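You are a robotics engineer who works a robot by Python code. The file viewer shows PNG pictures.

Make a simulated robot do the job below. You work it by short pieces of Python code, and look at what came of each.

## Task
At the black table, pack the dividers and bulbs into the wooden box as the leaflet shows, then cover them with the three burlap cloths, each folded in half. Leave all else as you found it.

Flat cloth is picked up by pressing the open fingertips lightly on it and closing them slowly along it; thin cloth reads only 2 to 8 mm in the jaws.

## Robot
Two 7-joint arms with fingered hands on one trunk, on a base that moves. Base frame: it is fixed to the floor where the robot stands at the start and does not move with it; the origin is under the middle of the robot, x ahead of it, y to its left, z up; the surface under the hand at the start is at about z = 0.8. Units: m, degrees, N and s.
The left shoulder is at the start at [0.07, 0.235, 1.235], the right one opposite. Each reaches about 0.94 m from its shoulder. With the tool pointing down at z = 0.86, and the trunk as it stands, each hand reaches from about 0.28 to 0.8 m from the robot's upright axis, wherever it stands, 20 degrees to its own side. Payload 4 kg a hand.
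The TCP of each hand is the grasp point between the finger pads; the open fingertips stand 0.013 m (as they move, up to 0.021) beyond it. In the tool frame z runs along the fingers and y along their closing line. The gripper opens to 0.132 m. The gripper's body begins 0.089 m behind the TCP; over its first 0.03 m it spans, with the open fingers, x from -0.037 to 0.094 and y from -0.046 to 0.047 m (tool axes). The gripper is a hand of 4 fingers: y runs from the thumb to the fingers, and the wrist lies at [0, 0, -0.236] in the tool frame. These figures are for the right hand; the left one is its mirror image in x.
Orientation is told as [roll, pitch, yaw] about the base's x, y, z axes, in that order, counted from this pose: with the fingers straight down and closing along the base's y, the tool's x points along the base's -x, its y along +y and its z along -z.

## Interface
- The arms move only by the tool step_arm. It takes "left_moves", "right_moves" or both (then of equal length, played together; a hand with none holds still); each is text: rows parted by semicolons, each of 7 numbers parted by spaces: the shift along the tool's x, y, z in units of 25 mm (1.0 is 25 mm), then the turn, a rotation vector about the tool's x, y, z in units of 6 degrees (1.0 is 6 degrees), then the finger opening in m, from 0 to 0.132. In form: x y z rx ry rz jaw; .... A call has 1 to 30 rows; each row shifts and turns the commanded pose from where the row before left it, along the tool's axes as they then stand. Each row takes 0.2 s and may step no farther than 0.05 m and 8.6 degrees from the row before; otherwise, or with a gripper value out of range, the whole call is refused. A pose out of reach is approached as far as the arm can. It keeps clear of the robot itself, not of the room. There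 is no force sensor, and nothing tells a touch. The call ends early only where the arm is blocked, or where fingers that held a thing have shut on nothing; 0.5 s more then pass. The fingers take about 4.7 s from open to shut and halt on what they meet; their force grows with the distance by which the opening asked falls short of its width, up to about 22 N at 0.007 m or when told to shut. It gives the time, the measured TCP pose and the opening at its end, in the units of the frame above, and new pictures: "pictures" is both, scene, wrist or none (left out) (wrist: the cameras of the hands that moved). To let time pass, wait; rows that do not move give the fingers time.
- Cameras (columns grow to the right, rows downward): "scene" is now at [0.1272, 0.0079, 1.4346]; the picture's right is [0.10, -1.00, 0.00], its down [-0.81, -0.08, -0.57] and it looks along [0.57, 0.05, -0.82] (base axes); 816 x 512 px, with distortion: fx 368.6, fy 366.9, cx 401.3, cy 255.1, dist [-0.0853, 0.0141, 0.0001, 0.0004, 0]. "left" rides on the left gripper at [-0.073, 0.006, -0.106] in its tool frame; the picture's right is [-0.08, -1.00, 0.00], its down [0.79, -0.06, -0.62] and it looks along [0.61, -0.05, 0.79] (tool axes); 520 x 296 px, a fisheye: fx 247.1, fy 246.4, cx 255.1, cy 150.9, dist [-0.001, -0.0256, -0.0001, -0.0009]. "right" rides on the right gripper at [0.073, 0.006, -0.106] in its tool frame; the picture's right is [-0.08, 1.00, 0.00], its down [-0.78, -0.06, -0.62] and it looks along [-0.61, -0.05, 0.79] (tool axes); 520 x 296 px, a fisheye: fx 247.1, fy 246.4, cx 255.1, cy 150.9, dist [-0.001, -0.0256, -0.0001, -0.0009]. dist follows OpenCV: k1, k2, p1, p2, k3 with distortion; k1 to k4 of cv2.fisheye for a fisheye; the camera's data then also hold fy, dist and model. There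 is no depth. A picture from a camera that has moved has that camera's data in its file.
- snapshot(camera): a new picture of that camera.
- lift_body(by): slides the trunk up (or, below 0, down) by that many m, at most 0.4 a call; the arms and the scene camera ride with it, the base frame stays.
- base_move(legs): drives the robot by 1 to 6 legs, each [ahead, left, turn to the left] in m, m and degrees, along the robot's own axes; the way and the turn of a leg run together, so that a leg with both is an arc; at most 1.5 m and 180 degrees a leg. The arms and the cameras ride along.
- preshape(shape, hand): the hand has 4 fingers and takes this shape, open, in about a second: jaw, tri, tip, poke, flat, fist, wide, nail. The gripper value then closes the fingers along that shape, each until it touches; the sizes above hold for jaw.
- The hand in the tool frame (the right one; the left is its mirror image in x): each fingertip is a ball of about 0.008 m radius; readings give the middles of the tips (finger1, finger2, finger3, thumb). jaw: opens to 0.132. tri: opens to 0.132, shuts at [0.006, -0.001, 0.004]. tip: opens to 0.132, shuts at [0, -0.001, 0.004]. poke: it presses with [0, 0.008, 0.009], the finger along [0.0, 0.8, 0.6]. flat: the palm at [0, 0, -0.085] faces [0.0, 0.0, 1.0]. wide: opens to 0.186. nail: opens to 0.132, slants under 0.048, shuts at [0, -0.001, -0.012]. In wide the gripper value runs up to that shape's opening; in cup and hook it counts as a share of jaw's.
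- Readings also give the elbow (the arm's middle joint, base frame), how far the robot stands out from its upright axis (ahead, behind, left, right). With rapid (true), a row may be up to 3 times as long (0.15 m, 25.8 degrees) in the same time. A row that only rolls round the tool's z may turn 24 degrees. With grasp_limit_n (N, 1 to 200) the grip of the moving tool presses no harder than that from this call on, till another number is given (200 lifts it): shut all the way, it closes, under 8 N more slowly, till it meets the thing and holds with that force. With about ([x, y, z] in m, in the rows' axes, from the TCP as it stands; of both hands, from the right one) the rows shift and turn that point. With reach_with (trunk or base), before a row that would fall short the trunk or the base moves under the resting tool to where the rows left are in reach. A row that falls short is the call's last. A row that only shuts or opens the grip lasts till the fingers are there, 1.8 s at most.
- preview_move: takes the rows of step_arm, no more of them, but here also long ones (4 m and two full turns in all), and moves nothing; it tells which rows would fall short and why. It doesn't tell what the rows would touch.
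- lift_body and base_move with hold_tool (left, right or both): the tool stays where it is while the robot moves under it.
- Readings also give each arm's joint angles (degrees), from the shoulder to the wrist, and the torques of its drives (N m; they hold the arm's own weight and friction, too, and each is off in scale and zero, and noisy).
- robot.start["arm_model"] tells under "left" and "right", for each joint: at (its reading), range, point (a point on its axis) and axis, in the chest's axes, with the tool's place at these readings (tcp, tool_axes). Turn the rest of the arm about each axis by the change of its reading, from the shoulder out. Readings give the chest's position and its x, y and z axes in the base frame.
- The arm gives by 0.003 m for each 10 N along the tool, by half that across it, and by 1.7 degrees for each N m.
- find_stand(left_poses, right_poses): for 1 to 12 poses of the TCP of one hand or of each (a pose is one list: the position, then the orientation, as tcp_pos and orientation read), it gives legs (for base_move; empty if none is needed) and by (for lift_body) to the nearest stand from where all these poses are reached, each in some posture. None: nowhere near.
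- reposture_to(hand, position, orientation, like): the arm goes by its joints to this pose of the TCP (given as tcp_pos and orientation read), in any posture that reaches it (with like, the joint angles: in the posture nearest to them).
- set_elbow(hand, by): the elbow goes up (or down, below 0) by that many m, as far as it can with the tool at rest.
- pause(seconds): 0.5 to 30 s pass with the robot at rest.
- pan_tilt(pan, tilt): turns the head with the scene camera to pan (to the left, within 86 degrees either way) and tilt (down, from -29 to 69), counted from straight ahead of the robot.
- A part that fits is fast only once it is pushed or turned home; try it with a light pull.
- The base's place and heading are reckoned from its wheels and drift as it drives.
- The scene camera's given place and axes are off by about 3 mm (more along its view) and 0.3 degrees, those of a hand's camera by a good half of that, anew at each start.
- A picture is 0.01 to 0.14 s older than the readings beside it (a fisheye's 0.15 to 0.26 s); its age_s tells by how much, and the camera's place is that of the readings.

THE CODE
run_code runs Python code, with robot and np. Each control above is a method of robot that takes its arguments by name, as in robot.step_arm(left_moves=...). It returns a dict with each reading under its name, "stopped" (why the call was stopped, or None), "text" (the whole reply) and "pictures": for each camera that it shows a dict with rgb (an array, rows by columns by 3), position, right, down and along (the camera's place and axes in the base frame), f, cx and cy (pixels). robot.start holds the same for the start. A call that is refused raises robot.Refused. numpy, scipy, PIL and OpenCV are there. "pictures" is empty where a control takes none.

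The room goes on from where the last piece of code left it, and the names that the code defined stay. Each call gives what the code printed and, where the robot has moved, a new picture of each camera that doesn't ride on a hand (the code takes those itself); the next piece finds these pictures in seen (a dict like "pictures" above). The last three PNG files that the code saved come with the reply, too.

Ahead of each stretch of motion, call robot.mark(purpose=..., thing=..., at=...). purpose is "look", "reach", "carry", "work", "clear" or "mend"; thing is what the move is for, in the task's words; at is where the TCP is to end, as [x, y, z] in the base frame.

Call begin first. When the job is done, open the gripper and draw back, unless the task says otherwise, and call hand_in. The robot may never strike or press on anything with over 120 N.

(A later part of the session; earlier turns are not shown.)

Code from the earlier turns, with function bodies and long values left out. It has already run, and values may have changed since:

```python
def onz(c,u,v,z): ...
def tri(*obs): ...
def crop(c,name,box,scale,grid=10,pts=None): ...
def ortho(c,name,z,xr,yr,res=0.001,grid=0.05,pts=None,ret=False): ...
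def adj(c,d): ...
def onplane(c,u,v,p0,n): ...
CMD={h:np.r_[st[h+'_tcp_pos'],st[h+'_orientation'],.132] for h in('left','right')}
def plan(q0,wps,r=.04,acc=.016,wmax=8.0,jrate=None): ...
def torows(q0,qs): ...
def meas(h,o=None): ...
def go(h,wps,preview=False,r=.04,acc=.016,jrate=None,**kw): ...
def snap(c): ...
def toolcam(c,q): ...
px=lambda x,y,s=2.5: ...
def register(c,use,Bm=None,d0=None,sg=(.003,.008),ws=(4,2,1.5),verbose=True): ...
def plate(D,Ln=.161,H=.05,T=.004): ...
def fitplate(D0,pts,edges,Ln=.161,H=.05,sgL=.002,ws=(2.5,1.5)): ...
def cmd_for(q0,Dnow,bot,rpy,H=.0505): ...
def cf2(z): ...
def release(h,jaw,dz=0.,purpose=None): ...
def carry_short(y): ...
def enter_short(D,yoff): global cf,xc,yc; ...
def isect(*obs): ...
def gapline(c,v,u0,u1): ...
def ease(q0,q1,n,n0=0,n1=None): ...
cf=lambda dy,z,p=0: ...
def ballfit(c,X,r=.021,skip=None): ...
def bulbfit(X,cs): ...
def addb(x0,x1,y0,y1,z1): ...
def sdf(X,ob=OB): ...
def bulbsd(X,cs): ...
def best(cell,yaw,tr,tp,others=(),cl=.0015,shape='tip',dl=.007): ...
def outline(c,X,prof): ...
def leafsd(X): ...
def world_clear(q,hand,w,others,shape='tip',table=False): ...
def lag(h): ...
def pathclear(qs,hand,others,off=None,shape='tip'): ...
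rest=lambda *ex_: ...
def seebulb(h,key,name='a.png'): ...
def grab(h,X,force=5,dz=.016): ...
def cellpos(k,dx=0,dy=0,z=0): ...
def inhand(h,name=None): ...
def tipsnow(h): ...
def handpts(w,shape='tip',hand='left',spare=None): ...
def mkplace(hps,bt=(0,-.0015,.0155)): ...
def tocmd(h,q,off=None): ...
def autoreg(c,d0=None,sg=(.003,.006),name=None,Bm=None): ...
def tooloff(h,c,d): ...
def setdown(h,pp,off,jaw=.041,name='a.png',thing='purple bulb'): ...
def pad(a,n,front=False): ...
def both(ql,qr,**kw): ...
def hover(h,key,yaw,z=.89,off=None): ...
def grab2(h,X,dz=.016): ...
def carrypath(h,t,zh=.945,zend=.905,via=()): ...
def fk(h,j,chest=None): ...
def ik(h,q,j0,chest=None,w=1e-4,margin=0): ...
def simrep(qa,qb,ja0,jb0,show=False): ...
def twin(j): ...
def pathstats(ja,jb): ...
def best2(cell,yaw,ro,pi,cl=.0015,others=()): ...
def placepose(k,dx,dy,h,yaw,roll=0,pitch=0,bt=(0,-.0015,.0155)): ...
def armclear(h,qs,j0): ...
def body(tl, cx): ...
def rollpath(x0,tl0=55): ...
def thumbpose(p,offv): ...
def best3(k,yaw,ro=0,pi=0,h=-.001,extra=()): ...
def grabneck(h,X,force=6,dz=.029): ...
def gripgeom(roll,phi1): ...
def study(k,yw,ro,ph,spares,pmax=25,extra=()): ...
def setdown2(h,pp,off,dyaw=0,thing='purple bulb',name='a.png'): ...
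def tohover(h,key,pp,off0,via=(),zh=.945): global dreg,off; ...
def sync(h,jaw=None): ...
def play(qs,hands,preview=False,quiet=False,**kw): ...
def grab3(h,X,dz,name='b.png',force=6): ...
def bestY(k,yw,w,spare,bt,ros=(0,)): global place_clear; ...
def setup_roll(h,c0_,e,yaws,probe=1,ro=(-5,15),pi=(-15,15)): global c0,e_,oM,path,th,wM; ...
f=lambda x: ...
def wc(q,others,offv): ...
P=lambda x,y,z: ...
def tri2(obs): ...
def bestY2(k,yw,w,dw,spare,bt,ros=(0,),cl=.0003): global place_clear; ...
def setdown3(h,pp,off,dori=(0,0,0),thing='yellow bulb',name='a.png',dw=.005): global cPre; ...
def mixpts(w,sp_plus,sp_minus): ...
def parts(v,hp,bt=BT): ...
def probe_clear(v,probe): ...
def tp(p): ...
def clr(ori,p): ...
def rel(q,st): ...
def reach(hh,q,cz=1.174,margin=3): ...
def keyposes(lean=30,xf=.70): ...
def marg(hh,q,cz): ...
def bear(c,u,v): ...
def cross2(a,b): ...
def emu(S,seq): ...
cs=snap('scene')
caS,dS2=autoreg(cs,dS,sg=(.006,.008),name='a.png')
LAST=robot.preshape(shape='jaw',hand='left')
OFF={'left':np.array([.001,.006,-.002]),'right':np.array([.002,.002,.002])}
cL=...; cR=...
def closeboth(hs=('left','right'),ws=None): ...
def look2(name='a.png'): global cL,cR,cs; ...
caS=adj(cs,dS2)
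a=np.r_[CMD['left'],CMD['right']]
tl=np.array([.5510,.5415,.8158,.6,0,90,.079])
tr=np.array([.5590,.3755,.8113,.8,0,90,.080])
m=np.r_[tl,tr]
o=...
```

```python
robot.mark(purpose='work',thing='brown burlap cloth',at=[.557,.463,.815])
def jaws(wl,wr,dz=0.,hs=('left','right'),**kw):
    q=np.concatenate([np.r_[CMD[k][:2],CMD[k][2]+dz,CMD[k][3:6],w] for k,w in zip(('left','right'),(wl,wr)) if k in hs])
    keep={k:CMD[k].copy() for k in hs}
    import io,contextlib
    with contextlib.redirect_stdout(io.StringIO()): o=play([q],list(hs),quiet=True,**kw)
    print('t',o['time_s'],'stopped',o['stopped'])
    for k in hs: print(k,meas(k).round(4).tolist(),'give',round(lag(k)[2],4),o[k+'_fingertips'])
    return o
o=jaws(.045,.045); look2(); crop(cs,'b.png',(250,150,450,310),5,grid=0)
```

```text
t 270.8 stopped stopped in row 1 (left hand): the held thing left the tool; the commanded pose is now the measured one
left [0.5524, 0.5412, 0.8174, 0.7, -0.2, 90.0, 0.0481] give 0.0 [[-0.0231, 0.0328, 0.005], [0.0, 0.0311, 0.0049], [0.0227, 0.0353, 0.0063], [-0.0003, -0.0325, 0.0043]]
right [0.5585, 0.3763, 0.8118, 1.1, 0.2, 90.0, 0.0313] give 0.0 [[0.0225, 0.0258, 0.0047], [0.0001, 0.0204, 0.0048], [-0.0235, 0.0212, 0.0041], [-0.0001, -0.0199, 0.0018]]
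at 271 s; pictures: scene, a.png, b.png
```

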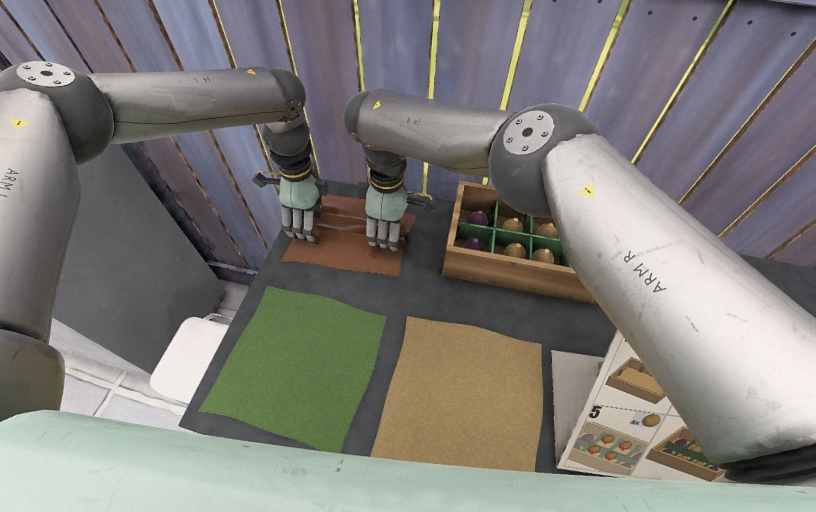

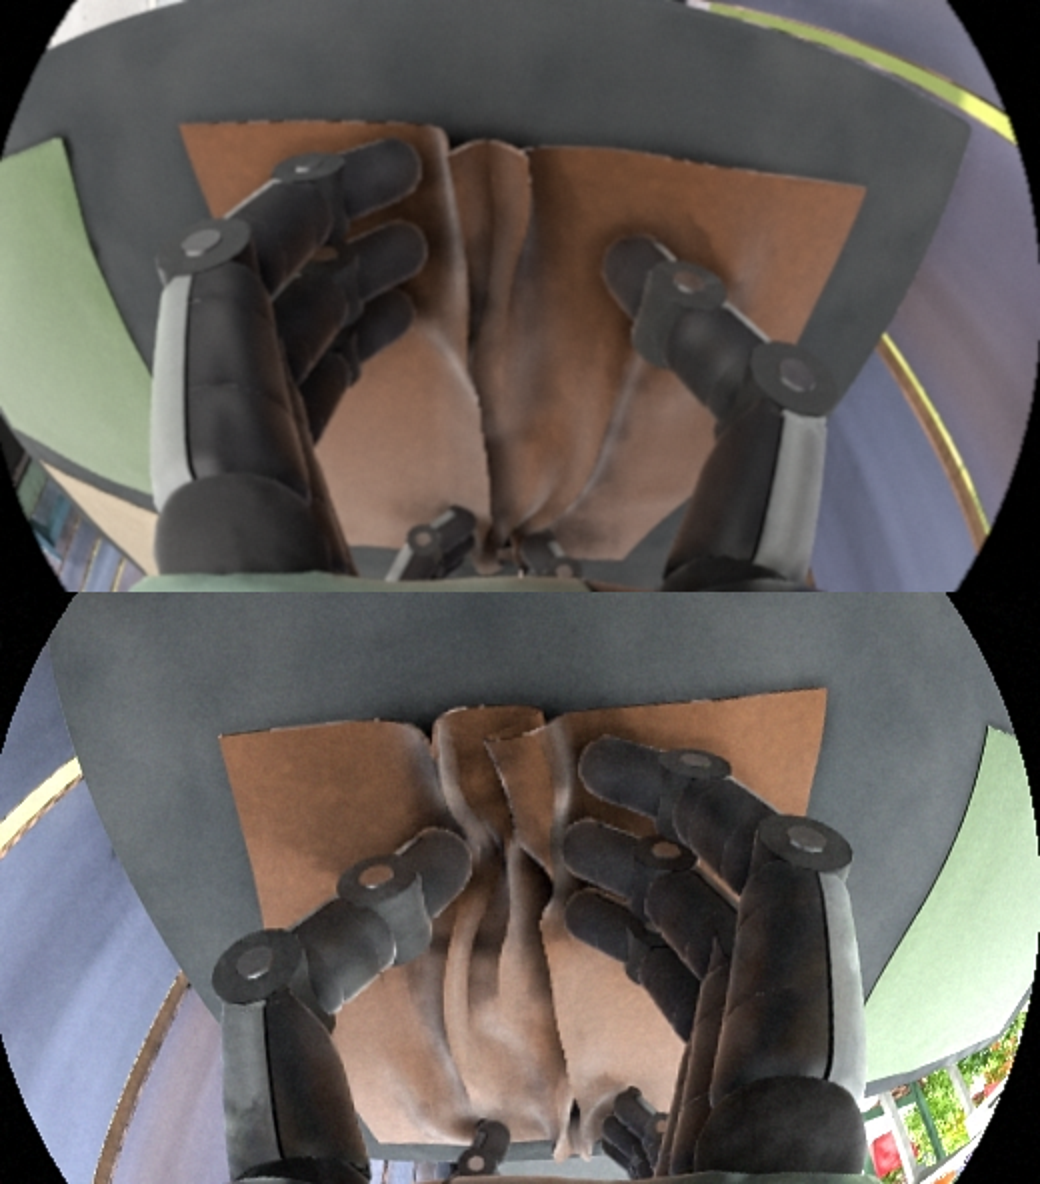

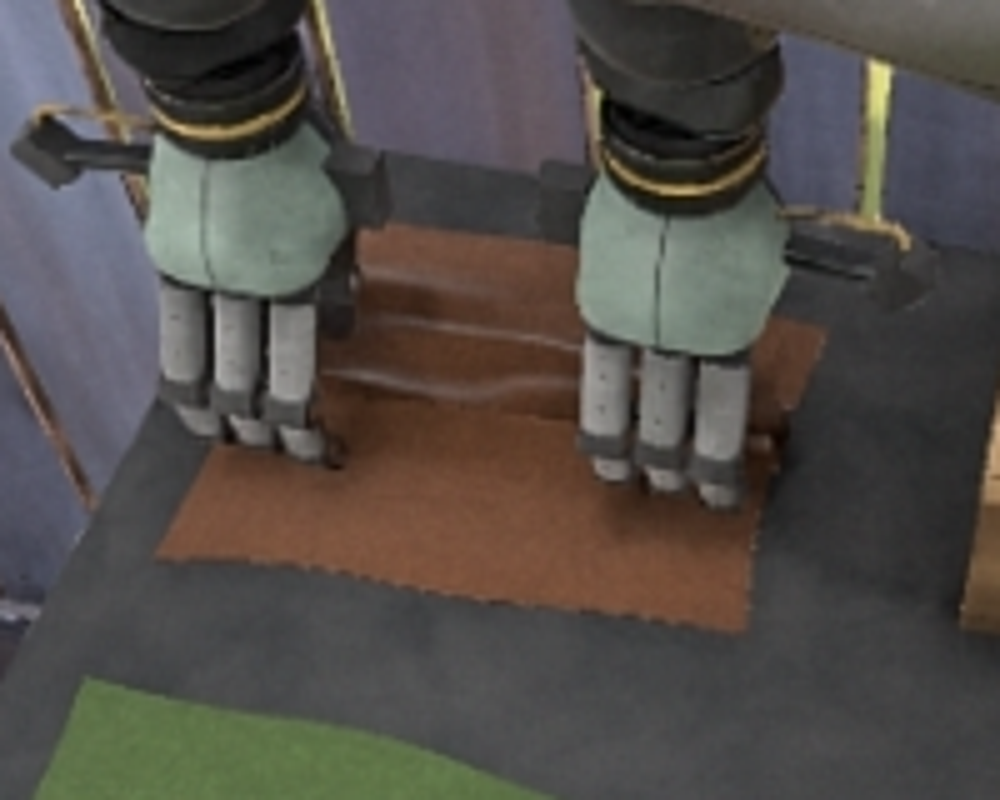

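```python
robot.mark(purpose='mend',thing='brown burlap cloth',at=[.557,.463,.815])
tl=np.array([.5515,.5415,.8155,.7,0,90,.048]); tr=np.array([.5590,.3757,.8103,1.0,0,90,.0315])
t1=np.r_[tl,tr]; t2=t1.copy(); t2[6]=.094; t2[13]=.08; t3=t2.copy(); t3[6]=.098; t3[13]=.104
o=play([t1,t2,t3],['left','right'],quiet=True)
for k in CMD: print(k,meas(k).round(4).tolist(),'give',round(lag(k)[2],4),o[k+'_fingertips'])
look2(); crop(cs,'b.png',(250,150,450,310),5,grid=0)
```

```text
left [0.5515, 0.5422, 0.8162, 0.4, 0.0, 90.0, 0.0993] give 0.0007 [[-0.023, 0.0572, 0.0054], [-0.0013, 0.0568, 0.0048], [0.0232, 0.0566, 0.0048], [0.0006, -0.0597, 0.0039]]
right [0.5594, 0.3759, 0.8112, 0.9, -0.2, 90.0, 0.105] give 0.0009 [[0.0222, 0.0592, 0.0043], [0.0007, 0.0604, 0.0045], [-0.0228, 0.0605, 0.0055], [0.0006, -0.0646, 0.0023]]
at 273 s; pictures: scene, a.png, b.png
```

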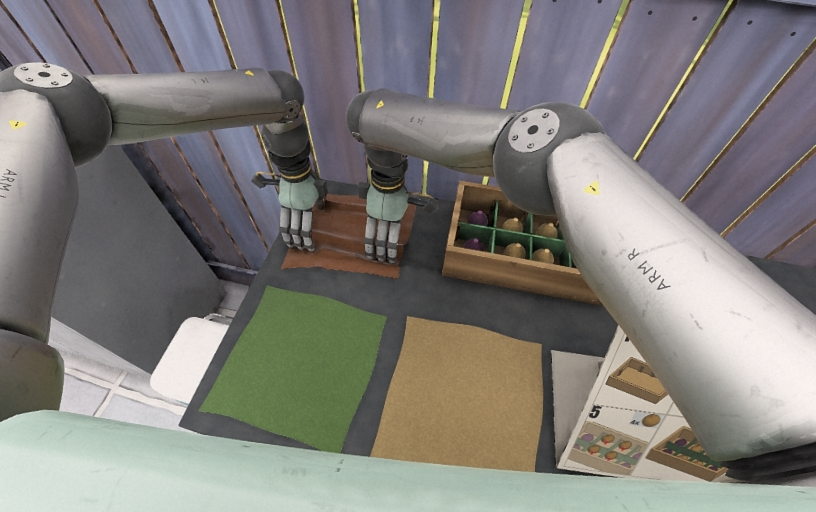

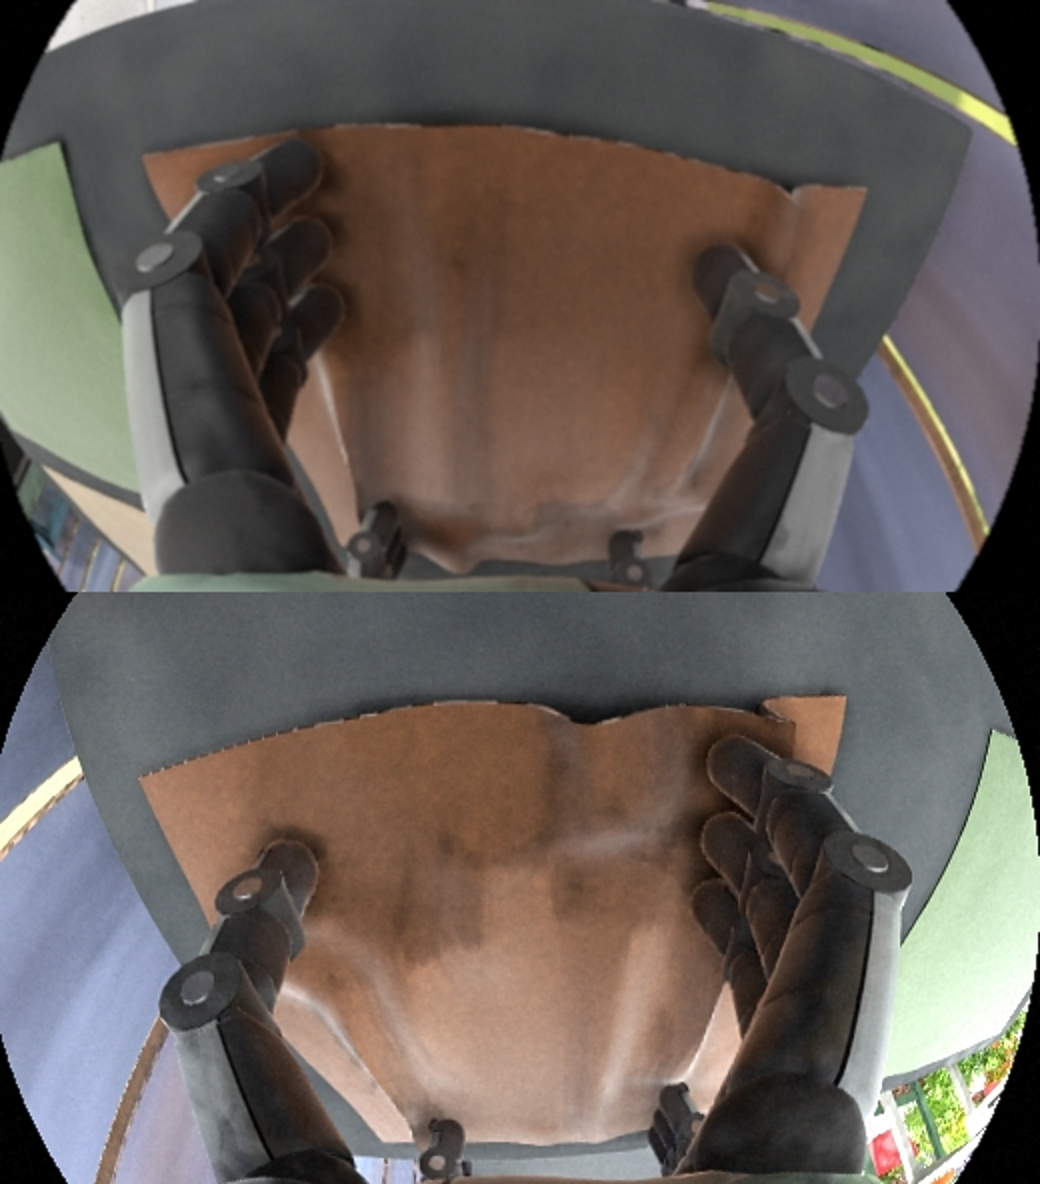

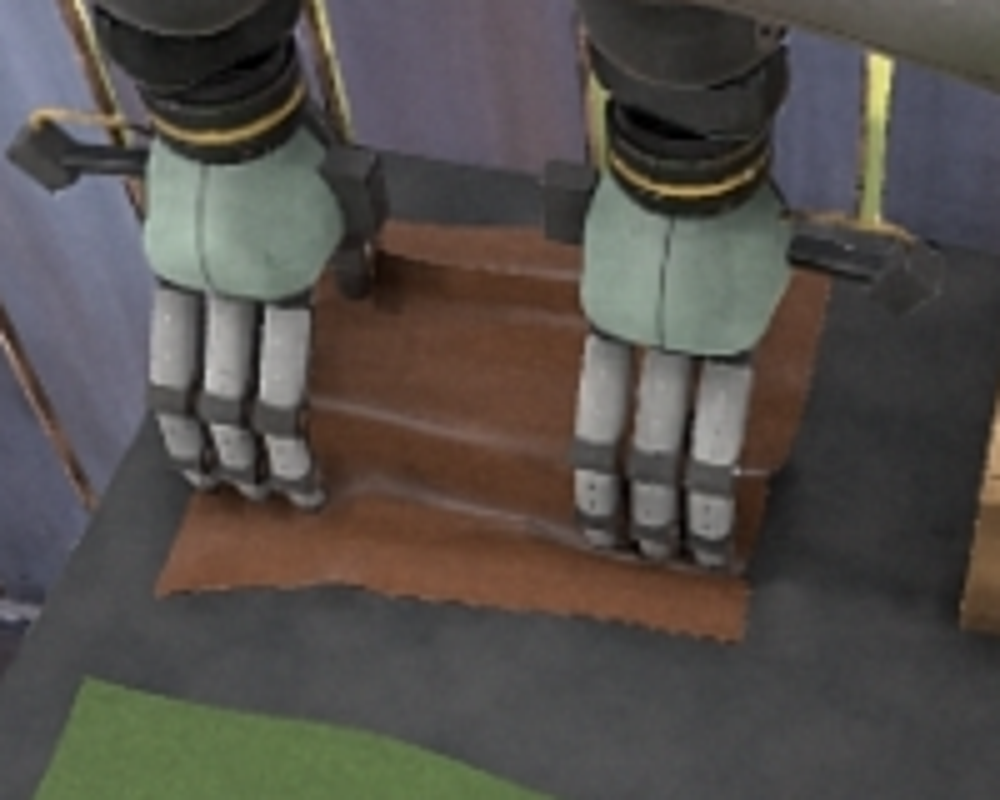

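```python
zl=.817-.013; zr=.8125-.013
print('left cam',[onz(cL,*p,zl).round(4) for p in((72,77.5),(432,94),(397,96))])
print('right cam',[onz(cR,*p,zr).round(4) for p in((70,92.5),(423,52),(385,55))])
ortho(cL,'a.png',zl,(.40,.70),(.30,.62),res=.0005); ortho(cR,'b.png',zr,(.40,.70),(.30,.62),res=.0005)
caS=adj(cs,dS2); ortho(caS,'c.png',.803,(.38,.72),(.28,.64),res=.0005)
```

```text
left cam [array([0.4348, 0.5695, 0.804 ]), array([0.6591, 0.5759, 0.804 ]), array([0.6321, 0.5693, 0.804 ])]
right cam [array([0.6718, 0.3387, 0.7995]), array([0.4599, 0.3328, 0.7995]), array([0.4866, 0.3369, 0.7995])]
at 273 s; pictures: a.png, b.png, c.png
```

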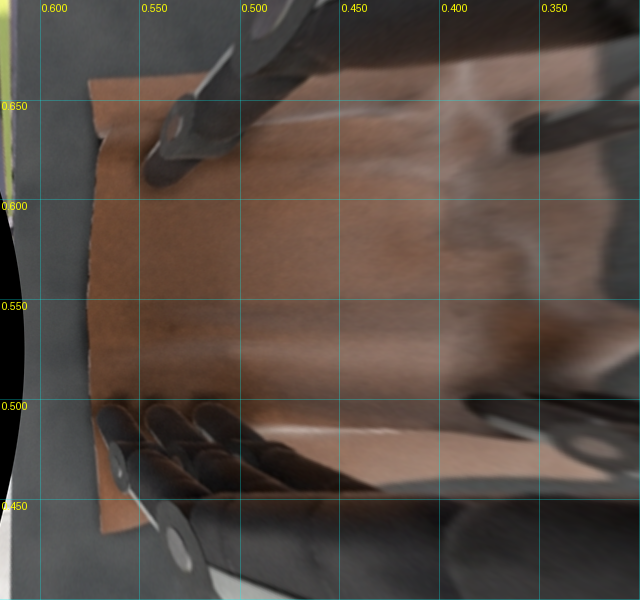

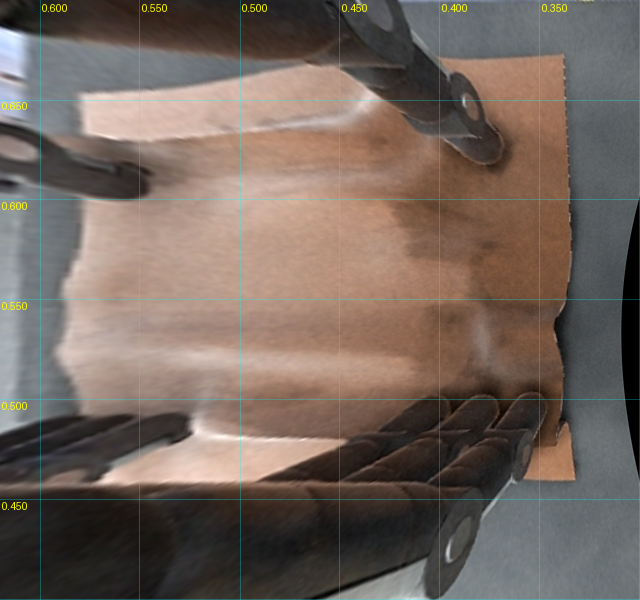

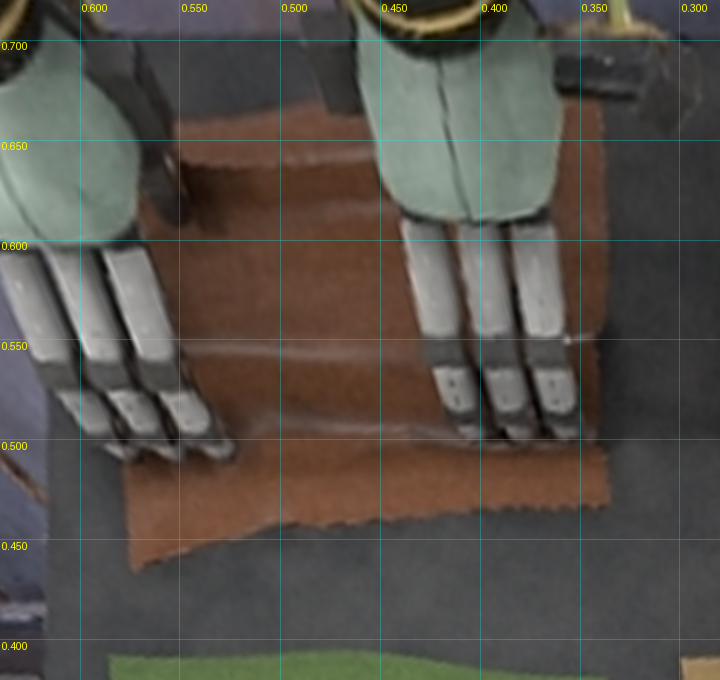

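```python
robot.mark(purpose='mend',thing='brown burlap cloth',at=[.55,.46,.815])
tl=np.array([.5492,.549,.841,.6,0,90,.098]); tr=np.array([.5470,.364,.8365,.8,0,90,.104])
a=np.r_[CMD['left'],CMD['right']]; m=a.copy(); m[2]=.836; m[9]=.831
o=play(plan(a,[(m,.012,.01),(np.r_[tl,tr],.012)],acc=.008),['left','right'],quiet=True)
LAST=robot.preshape(shape='tip',hand='right'); LAST=robot.preshape(shape='tip',hand='left')
for k in CMD: CMD[k][6]=.132; print(k,meas(k).round(4),LAST[k+'_fingertips'])
a=np.r_[CMD['left'],CMD['right']]; m=a.copy(); m[[6,13]]=.05; m[2]=.828; m[9]=.8235
o=play(plan(a,[(m,.01)],jrate=.0056),['left','right'],quiet=True,grasp_limit_n=9)
lg={k:lag(k).copy() for k in CMD}; tq0={k:np.array(LAST[k+'_joint torques']) for k in CMD}
f=m.copy(); f[2]=.8148; f[9]=.8100
o=play(plan(m,[(f,.006)],acc=.005),['left','right'],quiet=True)
for k in CMD: print(k,meas(k).round(4).tolist(),(lag(k)-lg[k]).round(4),(np.array(LAST[k+'_joint torques'])-tq0[k]).round(1),o[k+'_fingertips'])
look2(); crop(cs,'b.png',(250,150,450,310),5,grid=0)
```

```text
left [ 0.549   0.5493  0.8403  0.6    -0.1    90.      0.1318] [[-0.0231, 0.098, -0.0088], [-0.0002, 0.0738, 0.0047], [0.0225, 0.0978, -0.0086], [-0.0004, -0.0733, 0.0057]]
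right [ 0.5469  0.3636  0.8362  0.7    -0.2    90.      0.132 ] [[0.023, 0.1022, -0.0114], [-0.0004, 0.074, 0.0043], [-0.0232, 0.1018, -0.0117], [0.0, -0.0758, 0.0041]]
left [0.5493, 0.5497, 0.8169, 0.4, -0.1, 90.1, 0.0501] [ 0.0003 -0.0001  0.0019] [-3.1 -0.6 -0.   1.   0.1  0.3 -0.1] [[-0.0235, 0.1031, -0.013], [0.0002, 0.0328, 0.0045], [0.023, 0.1025, -0.0116], [-0.0005, -0.0346, 0.0043]]
right [0.5466, 0.3638, 0.8121, 0.5, -0.3, 90.0, 0.0504] [-0.0001  0.0005  0.0016] [-2.7 -1.7 -0.5  0.8  0.1  0.2 -0. ] [[0.023, 0.1022, -0.0114], [-0.0004, 0.0328, 0.0042], [-0.0232, 0.102, -0.0122], [0.0003, -0.0349, 0.004]]
at 287 s; pictures: scene, a.png, b.png
```

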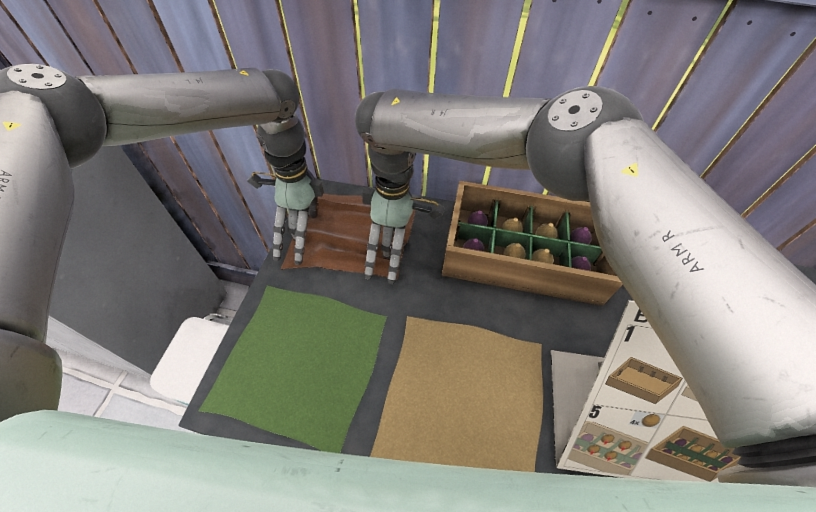

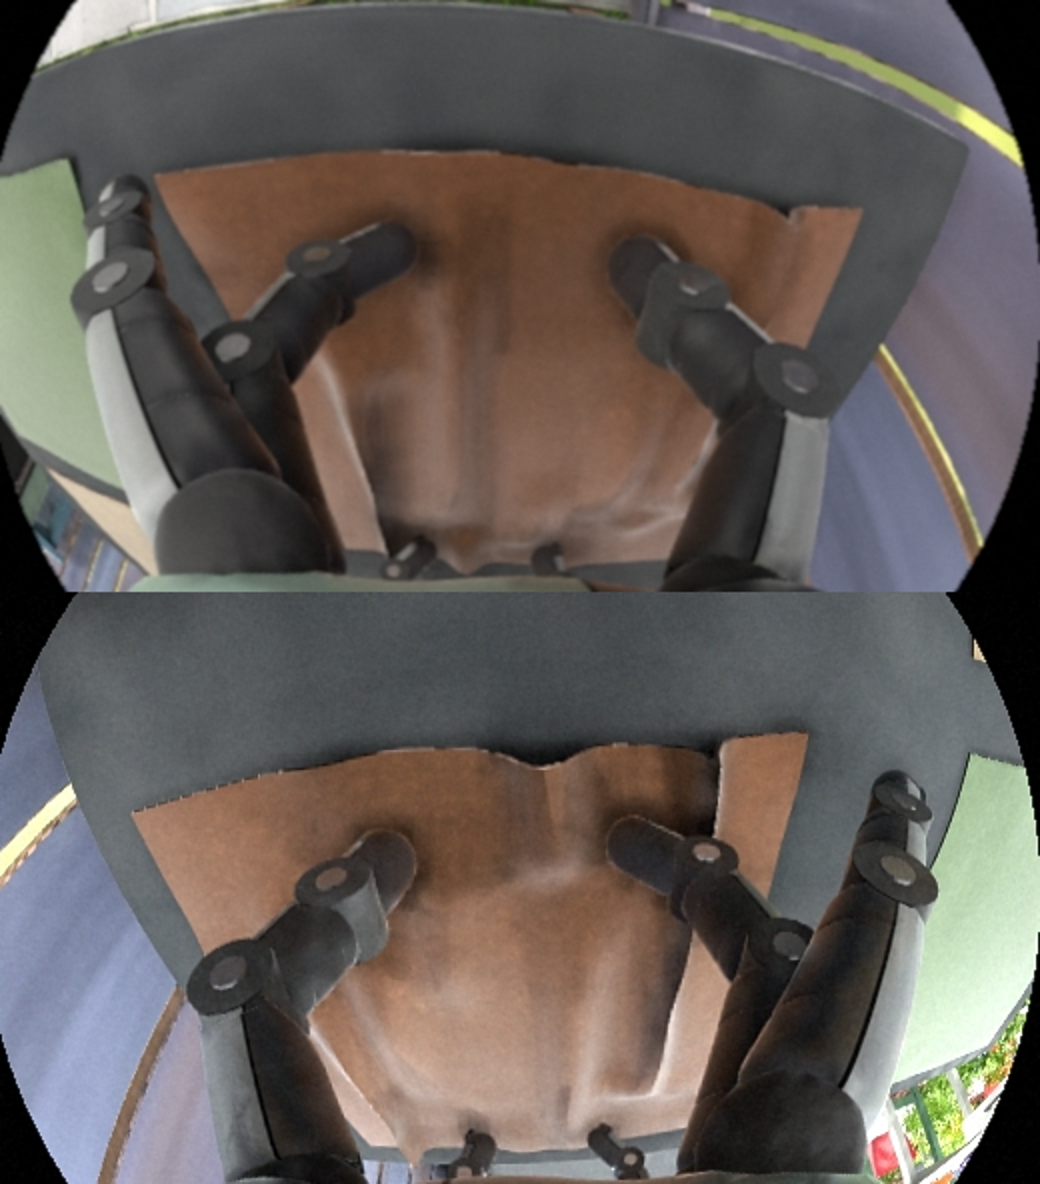

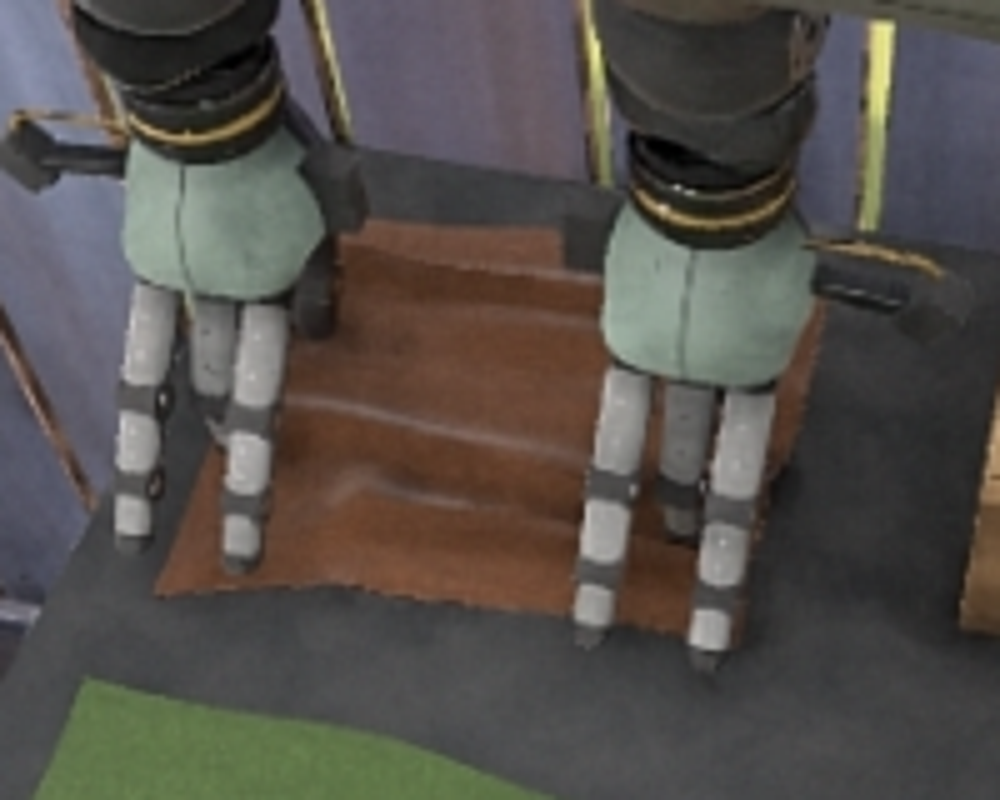

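```python
f=np.r_[CMD['left'],CMD['right']]; f[3]=-.2; f[10]=-.15; f[2]-=.0003; f[9]-=.0005
o=play([f],['left','right'],quiet=True)
for k in CMD: print(k,meas(k).round(4).tolist(),(lag(k)-lg[k]).round(4),(np.array(LAST[k+'_joint torques'])-tq0[k]).round(2),o[k+'_fingertips'])
```

```text
left [0.5491, 0.5498, 0.8167, -0.2, -0.2, 90.1, 0.0503] [0.0001 0.     0.002 ] [-2.67 -1.4  -0.29  0.68  0.28  0.35  0.06] [[-0.0235, 0.1031, -0.013], [0.0002, 0.0328, 0.0045], [0.023, 0.1025, -0.0116], [-0.0005, -0.0346, 0.0043]]
right [0.5462, 0.3638, 0.8122, -0.2, -0.4, 90.1, 0.0507] [-0.0005  0.0005  0.0022] [-1.91 -0.06 -0.76  0.65  0.18 -0.28  0.02] [[0.023, 0.1022, -0.0114], [-0.0004, 0.0328, 0.0042], [-0.0232, 0.102, -0.0122], [0.0003, -0.0349, 0.004]]
at 288 s; pictures: scene
```

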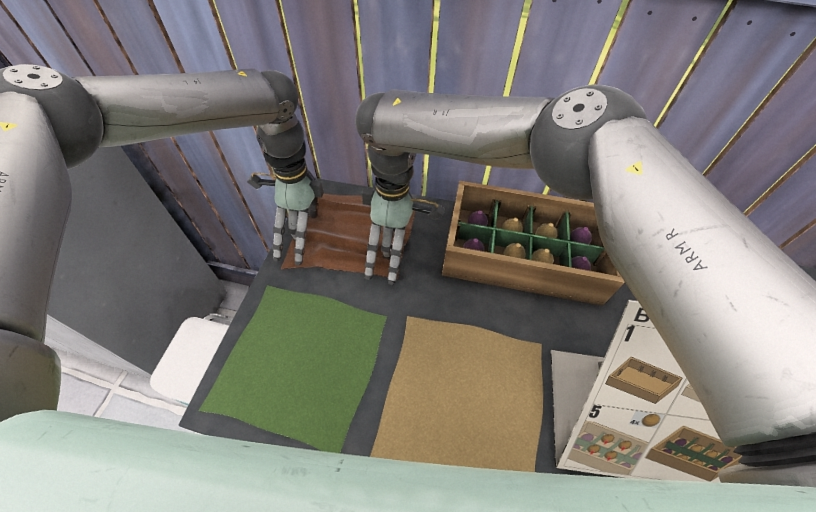

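```python
robot.mark(purpose='work',thing='brown burlap cloth',at=[.55,.46,.815])
o=jaws(0.,0.,grasp_limit_n=9); look2(); crop(cs,'b.png',(250,150,450,310),5,grid=0)
```

```text
t 290.7 stopped None
left [0.5494, 0.5497, 0.8153, -0.5, -0.1, 90.1, 0.0133] give 0.0008 [[-0.0238, 0.0776, 0.0027], [-0.0005, 0.007, 0.0025], [0.0231, 0.0844, 0.0018], [0.0007, -0.0115, 0.0004]]
right [0.5475, 0.364, 0.8109, -0.4, -0.4, 90.0, 0.0085] give 0.0014 [[0.0226, 0.0808, 0.0028], [0.0, 0.014, 0.0035], [-0.0235, 0.0863, 0.0007], [0.0003, -0.0041, 0.0022]]
at 291 s; pictures: scene, a.png, b.png
```

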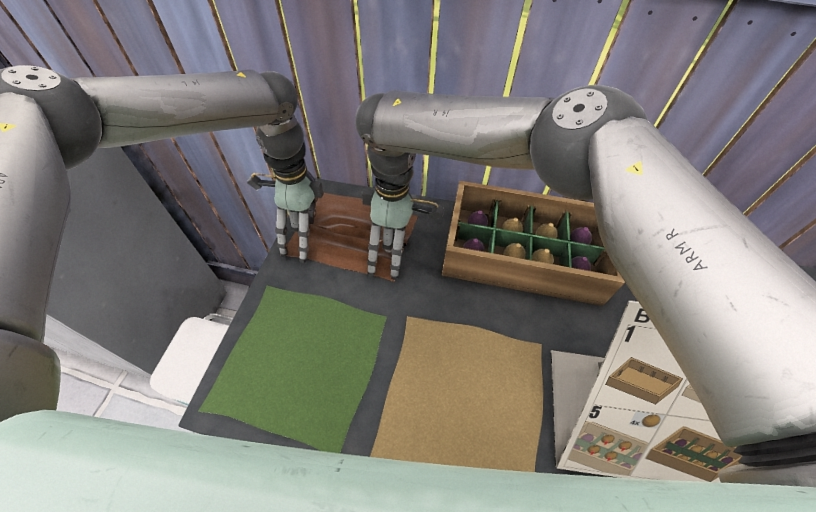

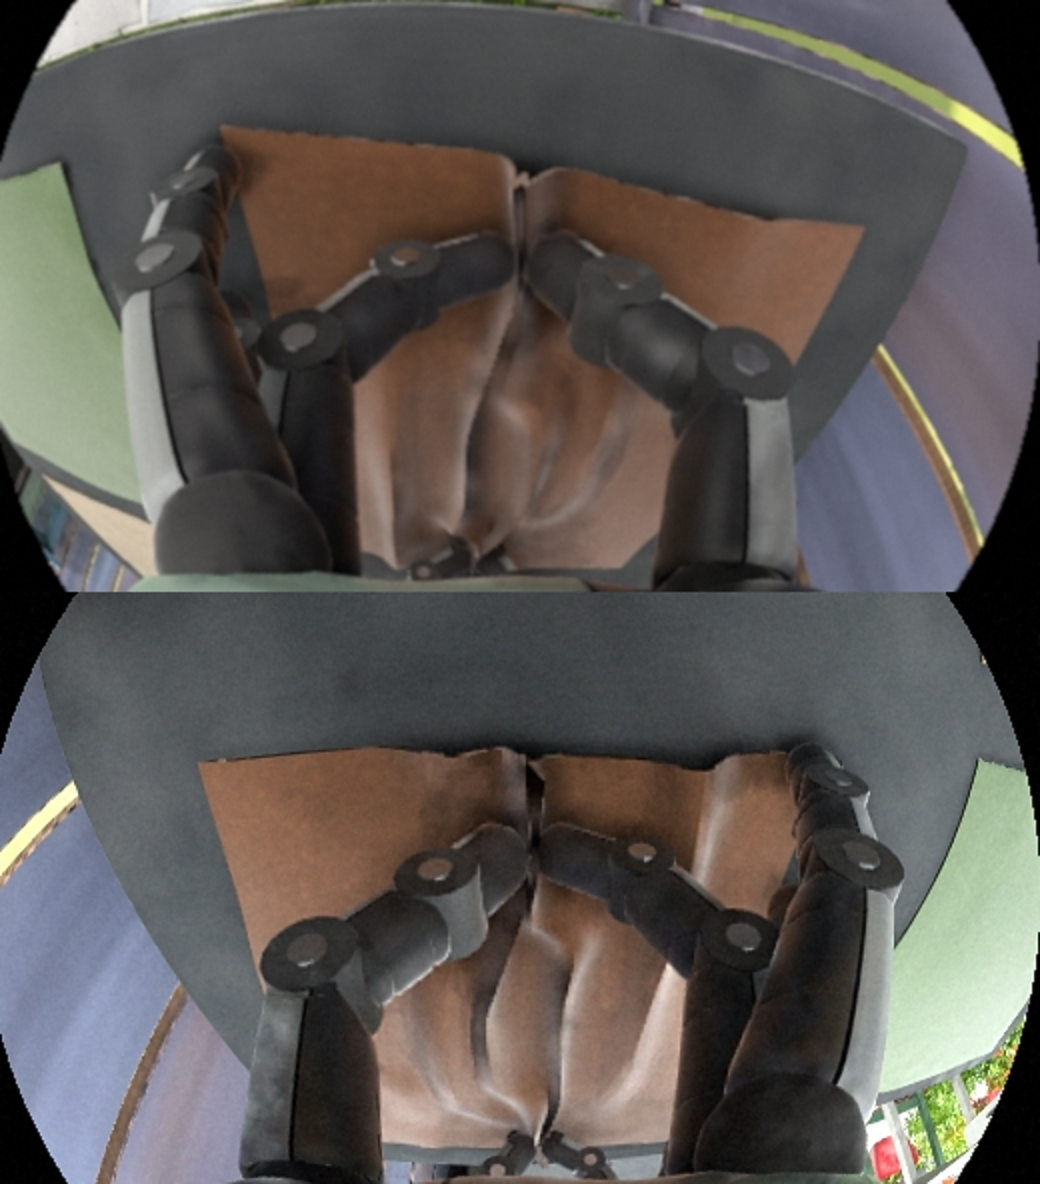

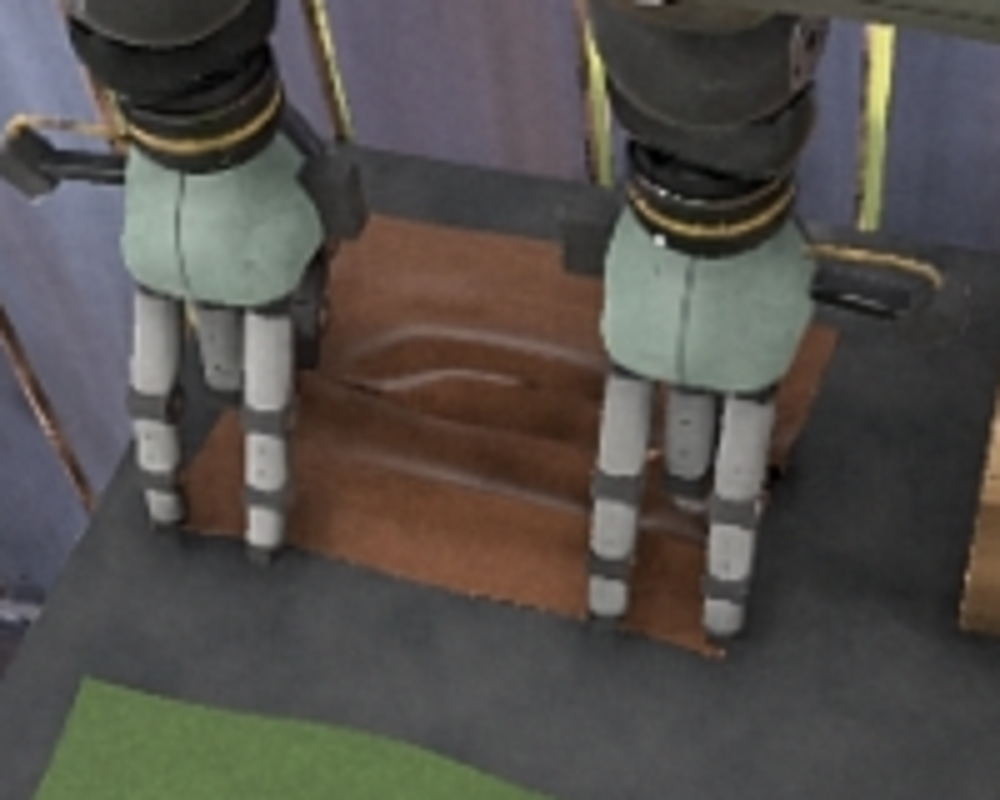

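```python
robot.mark(purpose='work',thing='brown burlap cloth',at=[.55,.46,.99])
a=np.r_[CMD['left'],CMD['right']]; m=a.copy(); m[2]=.845; m[9]=.8405; f=a.copy(); f[2]=.99; f[9]=.9855; f[1]+=.001; f[8]-=.001
Q=plan(a,[(m,.008,.01),(f,.02)],acc=.004)
o=play(Q,['left','right'],quiet=True)
for k in CMD: print(k,meas(k).round(4).tolist(),o[k+'_fingertips'])
look2(); crop(cs,'b.png',(200,100,480,320),4,grid=0)
```

```text
left [0.5483, 0.5505, 0.9899, -0.5, 0.1, 90.0, 0.0079] [[-0.0238, 0.0774, 0.0039], [0.0, 0.0074, 0.0041], [0.0229, 0.0839, 0.001], [-0.0007, -0.0117, 0.0021]]
right [0.5462, 0.3623, 0.9855, -0.3, -0.3, 89.9, 0.0058] [[0.0231, 0.0769, 0.0025], [0.0003, 0.0142, 0.004], [-0.0235, 0.0863, 0.0007], [-0.0004, -0.0041, 0.0037]]
at 295 s; pictures: scene, a.png, b.png
```

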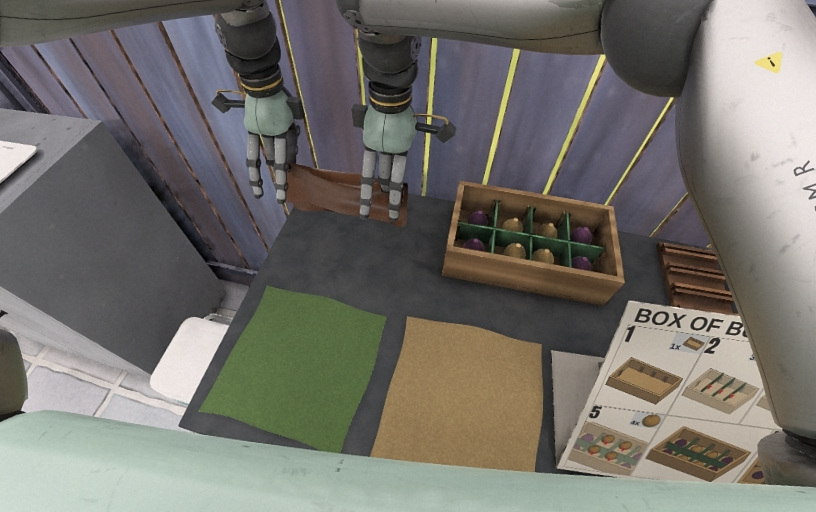

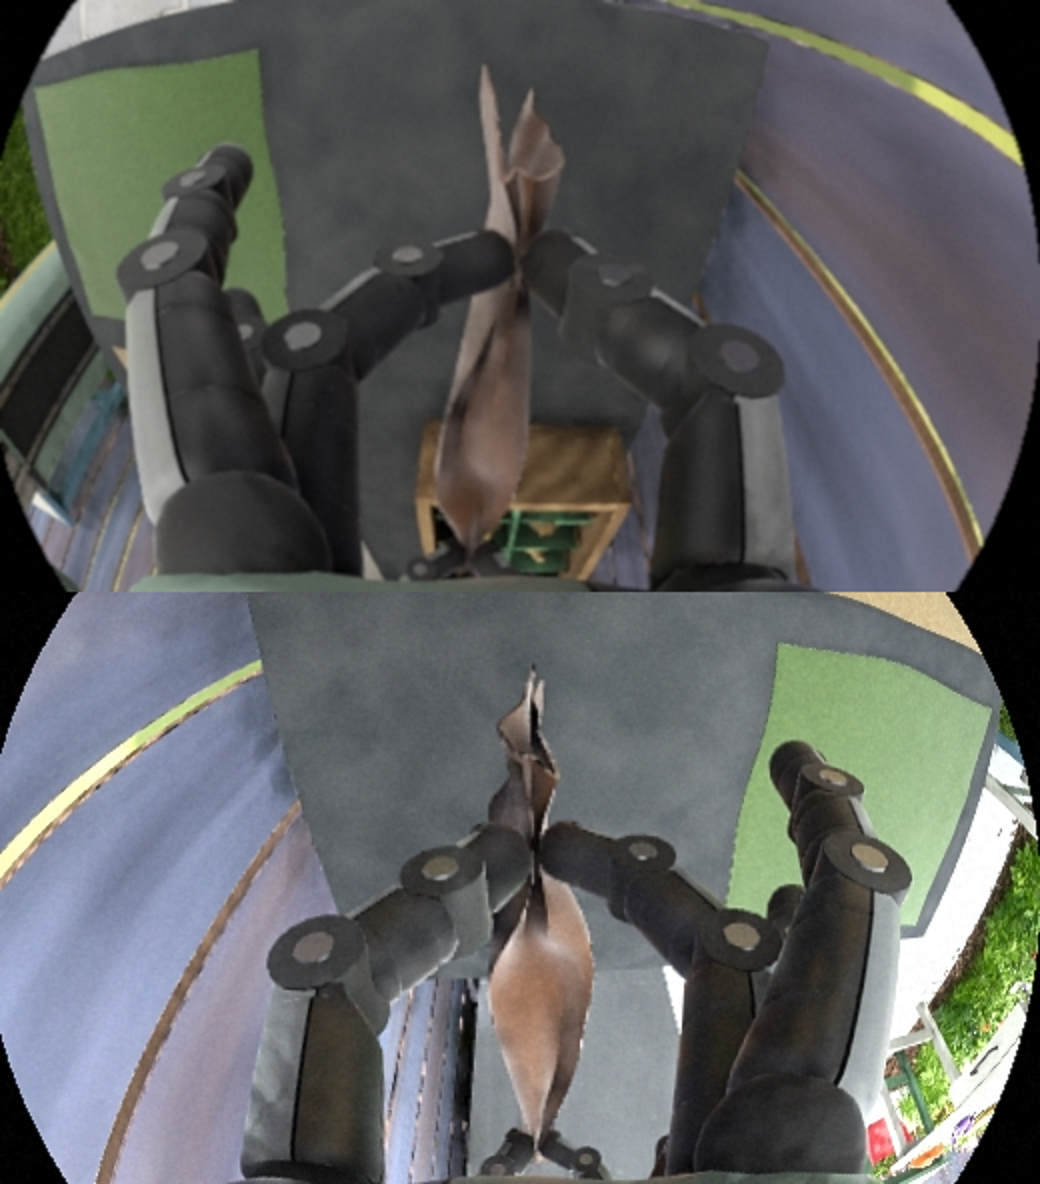

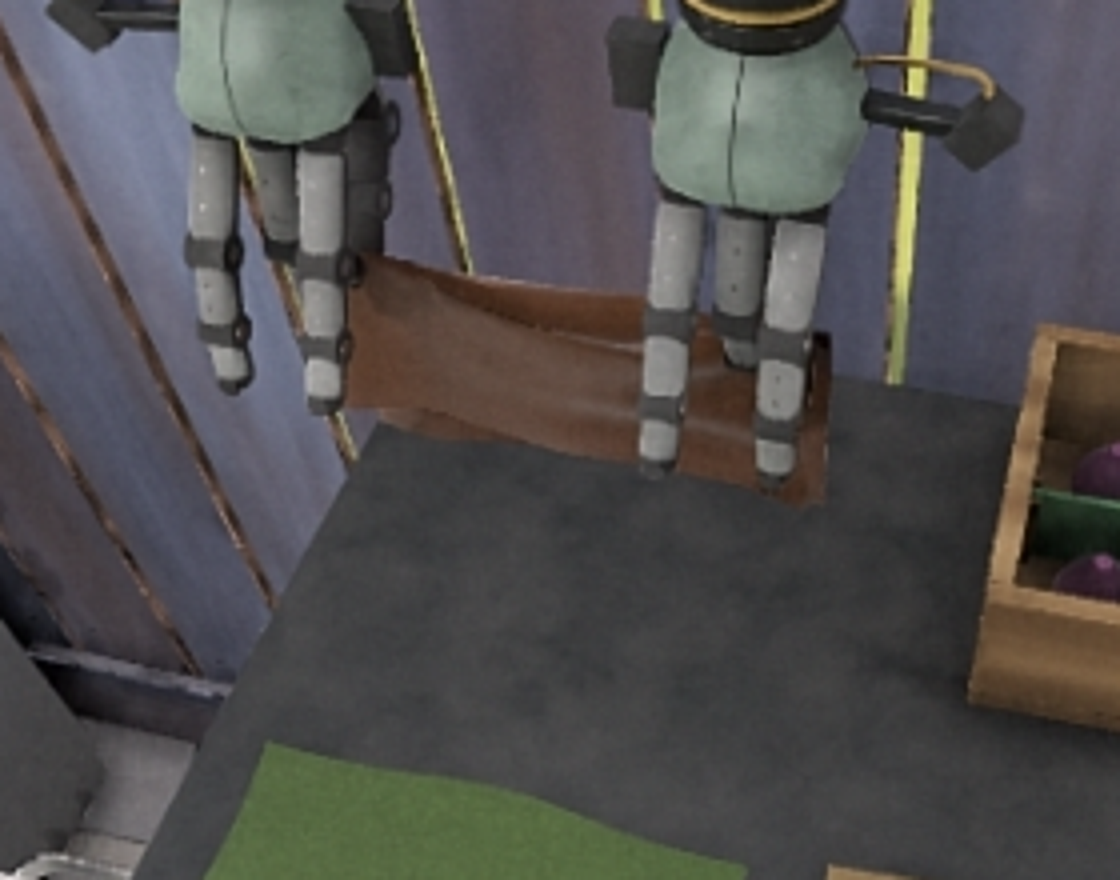

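```python
caS=adj(cs,dS2)
for p in((405.5,226),(401,226.5),(365,216),(330,210),(297,202),(287,202),(407,183),(292,163.5)): print(p,onplane(caS,*p,[.548,0,0],[1,0,0]).round(3))
print(tri((adj(cR,np.r_[OFF['right'],0,0,0]),266,37),(caS,403,226)))
print(tri((adj(cL,np.r_[OFF['left'],0,0,0]),242.5,33),(caS,285,202)))
crop(cs,'a.png',(260,140,420,240),7,grid=10)
```

```text
(405.5, 226) [0.548 0.338 0.871]
(401, 226.5) [0.548 0.347 0.867]
(365, 216) [0.548 0.42  0.879]
(330, 210) [0.548 0.493 0.879]
(297, 202) [0.548 0.563 0.886]
(287, 202) [0.548 0.587 0.881]
(407, 183) [0.548 0.336 0.987]
(292, 163.5) [0.548 0.548 0.991]
(array([0.5369, 0.3382, 0.8825]), [2.7, 1.3])
(array([0.5385, 0.5876, 0.8888]), [3.3, 1.4])
at 295 s; pictures: a.png
```

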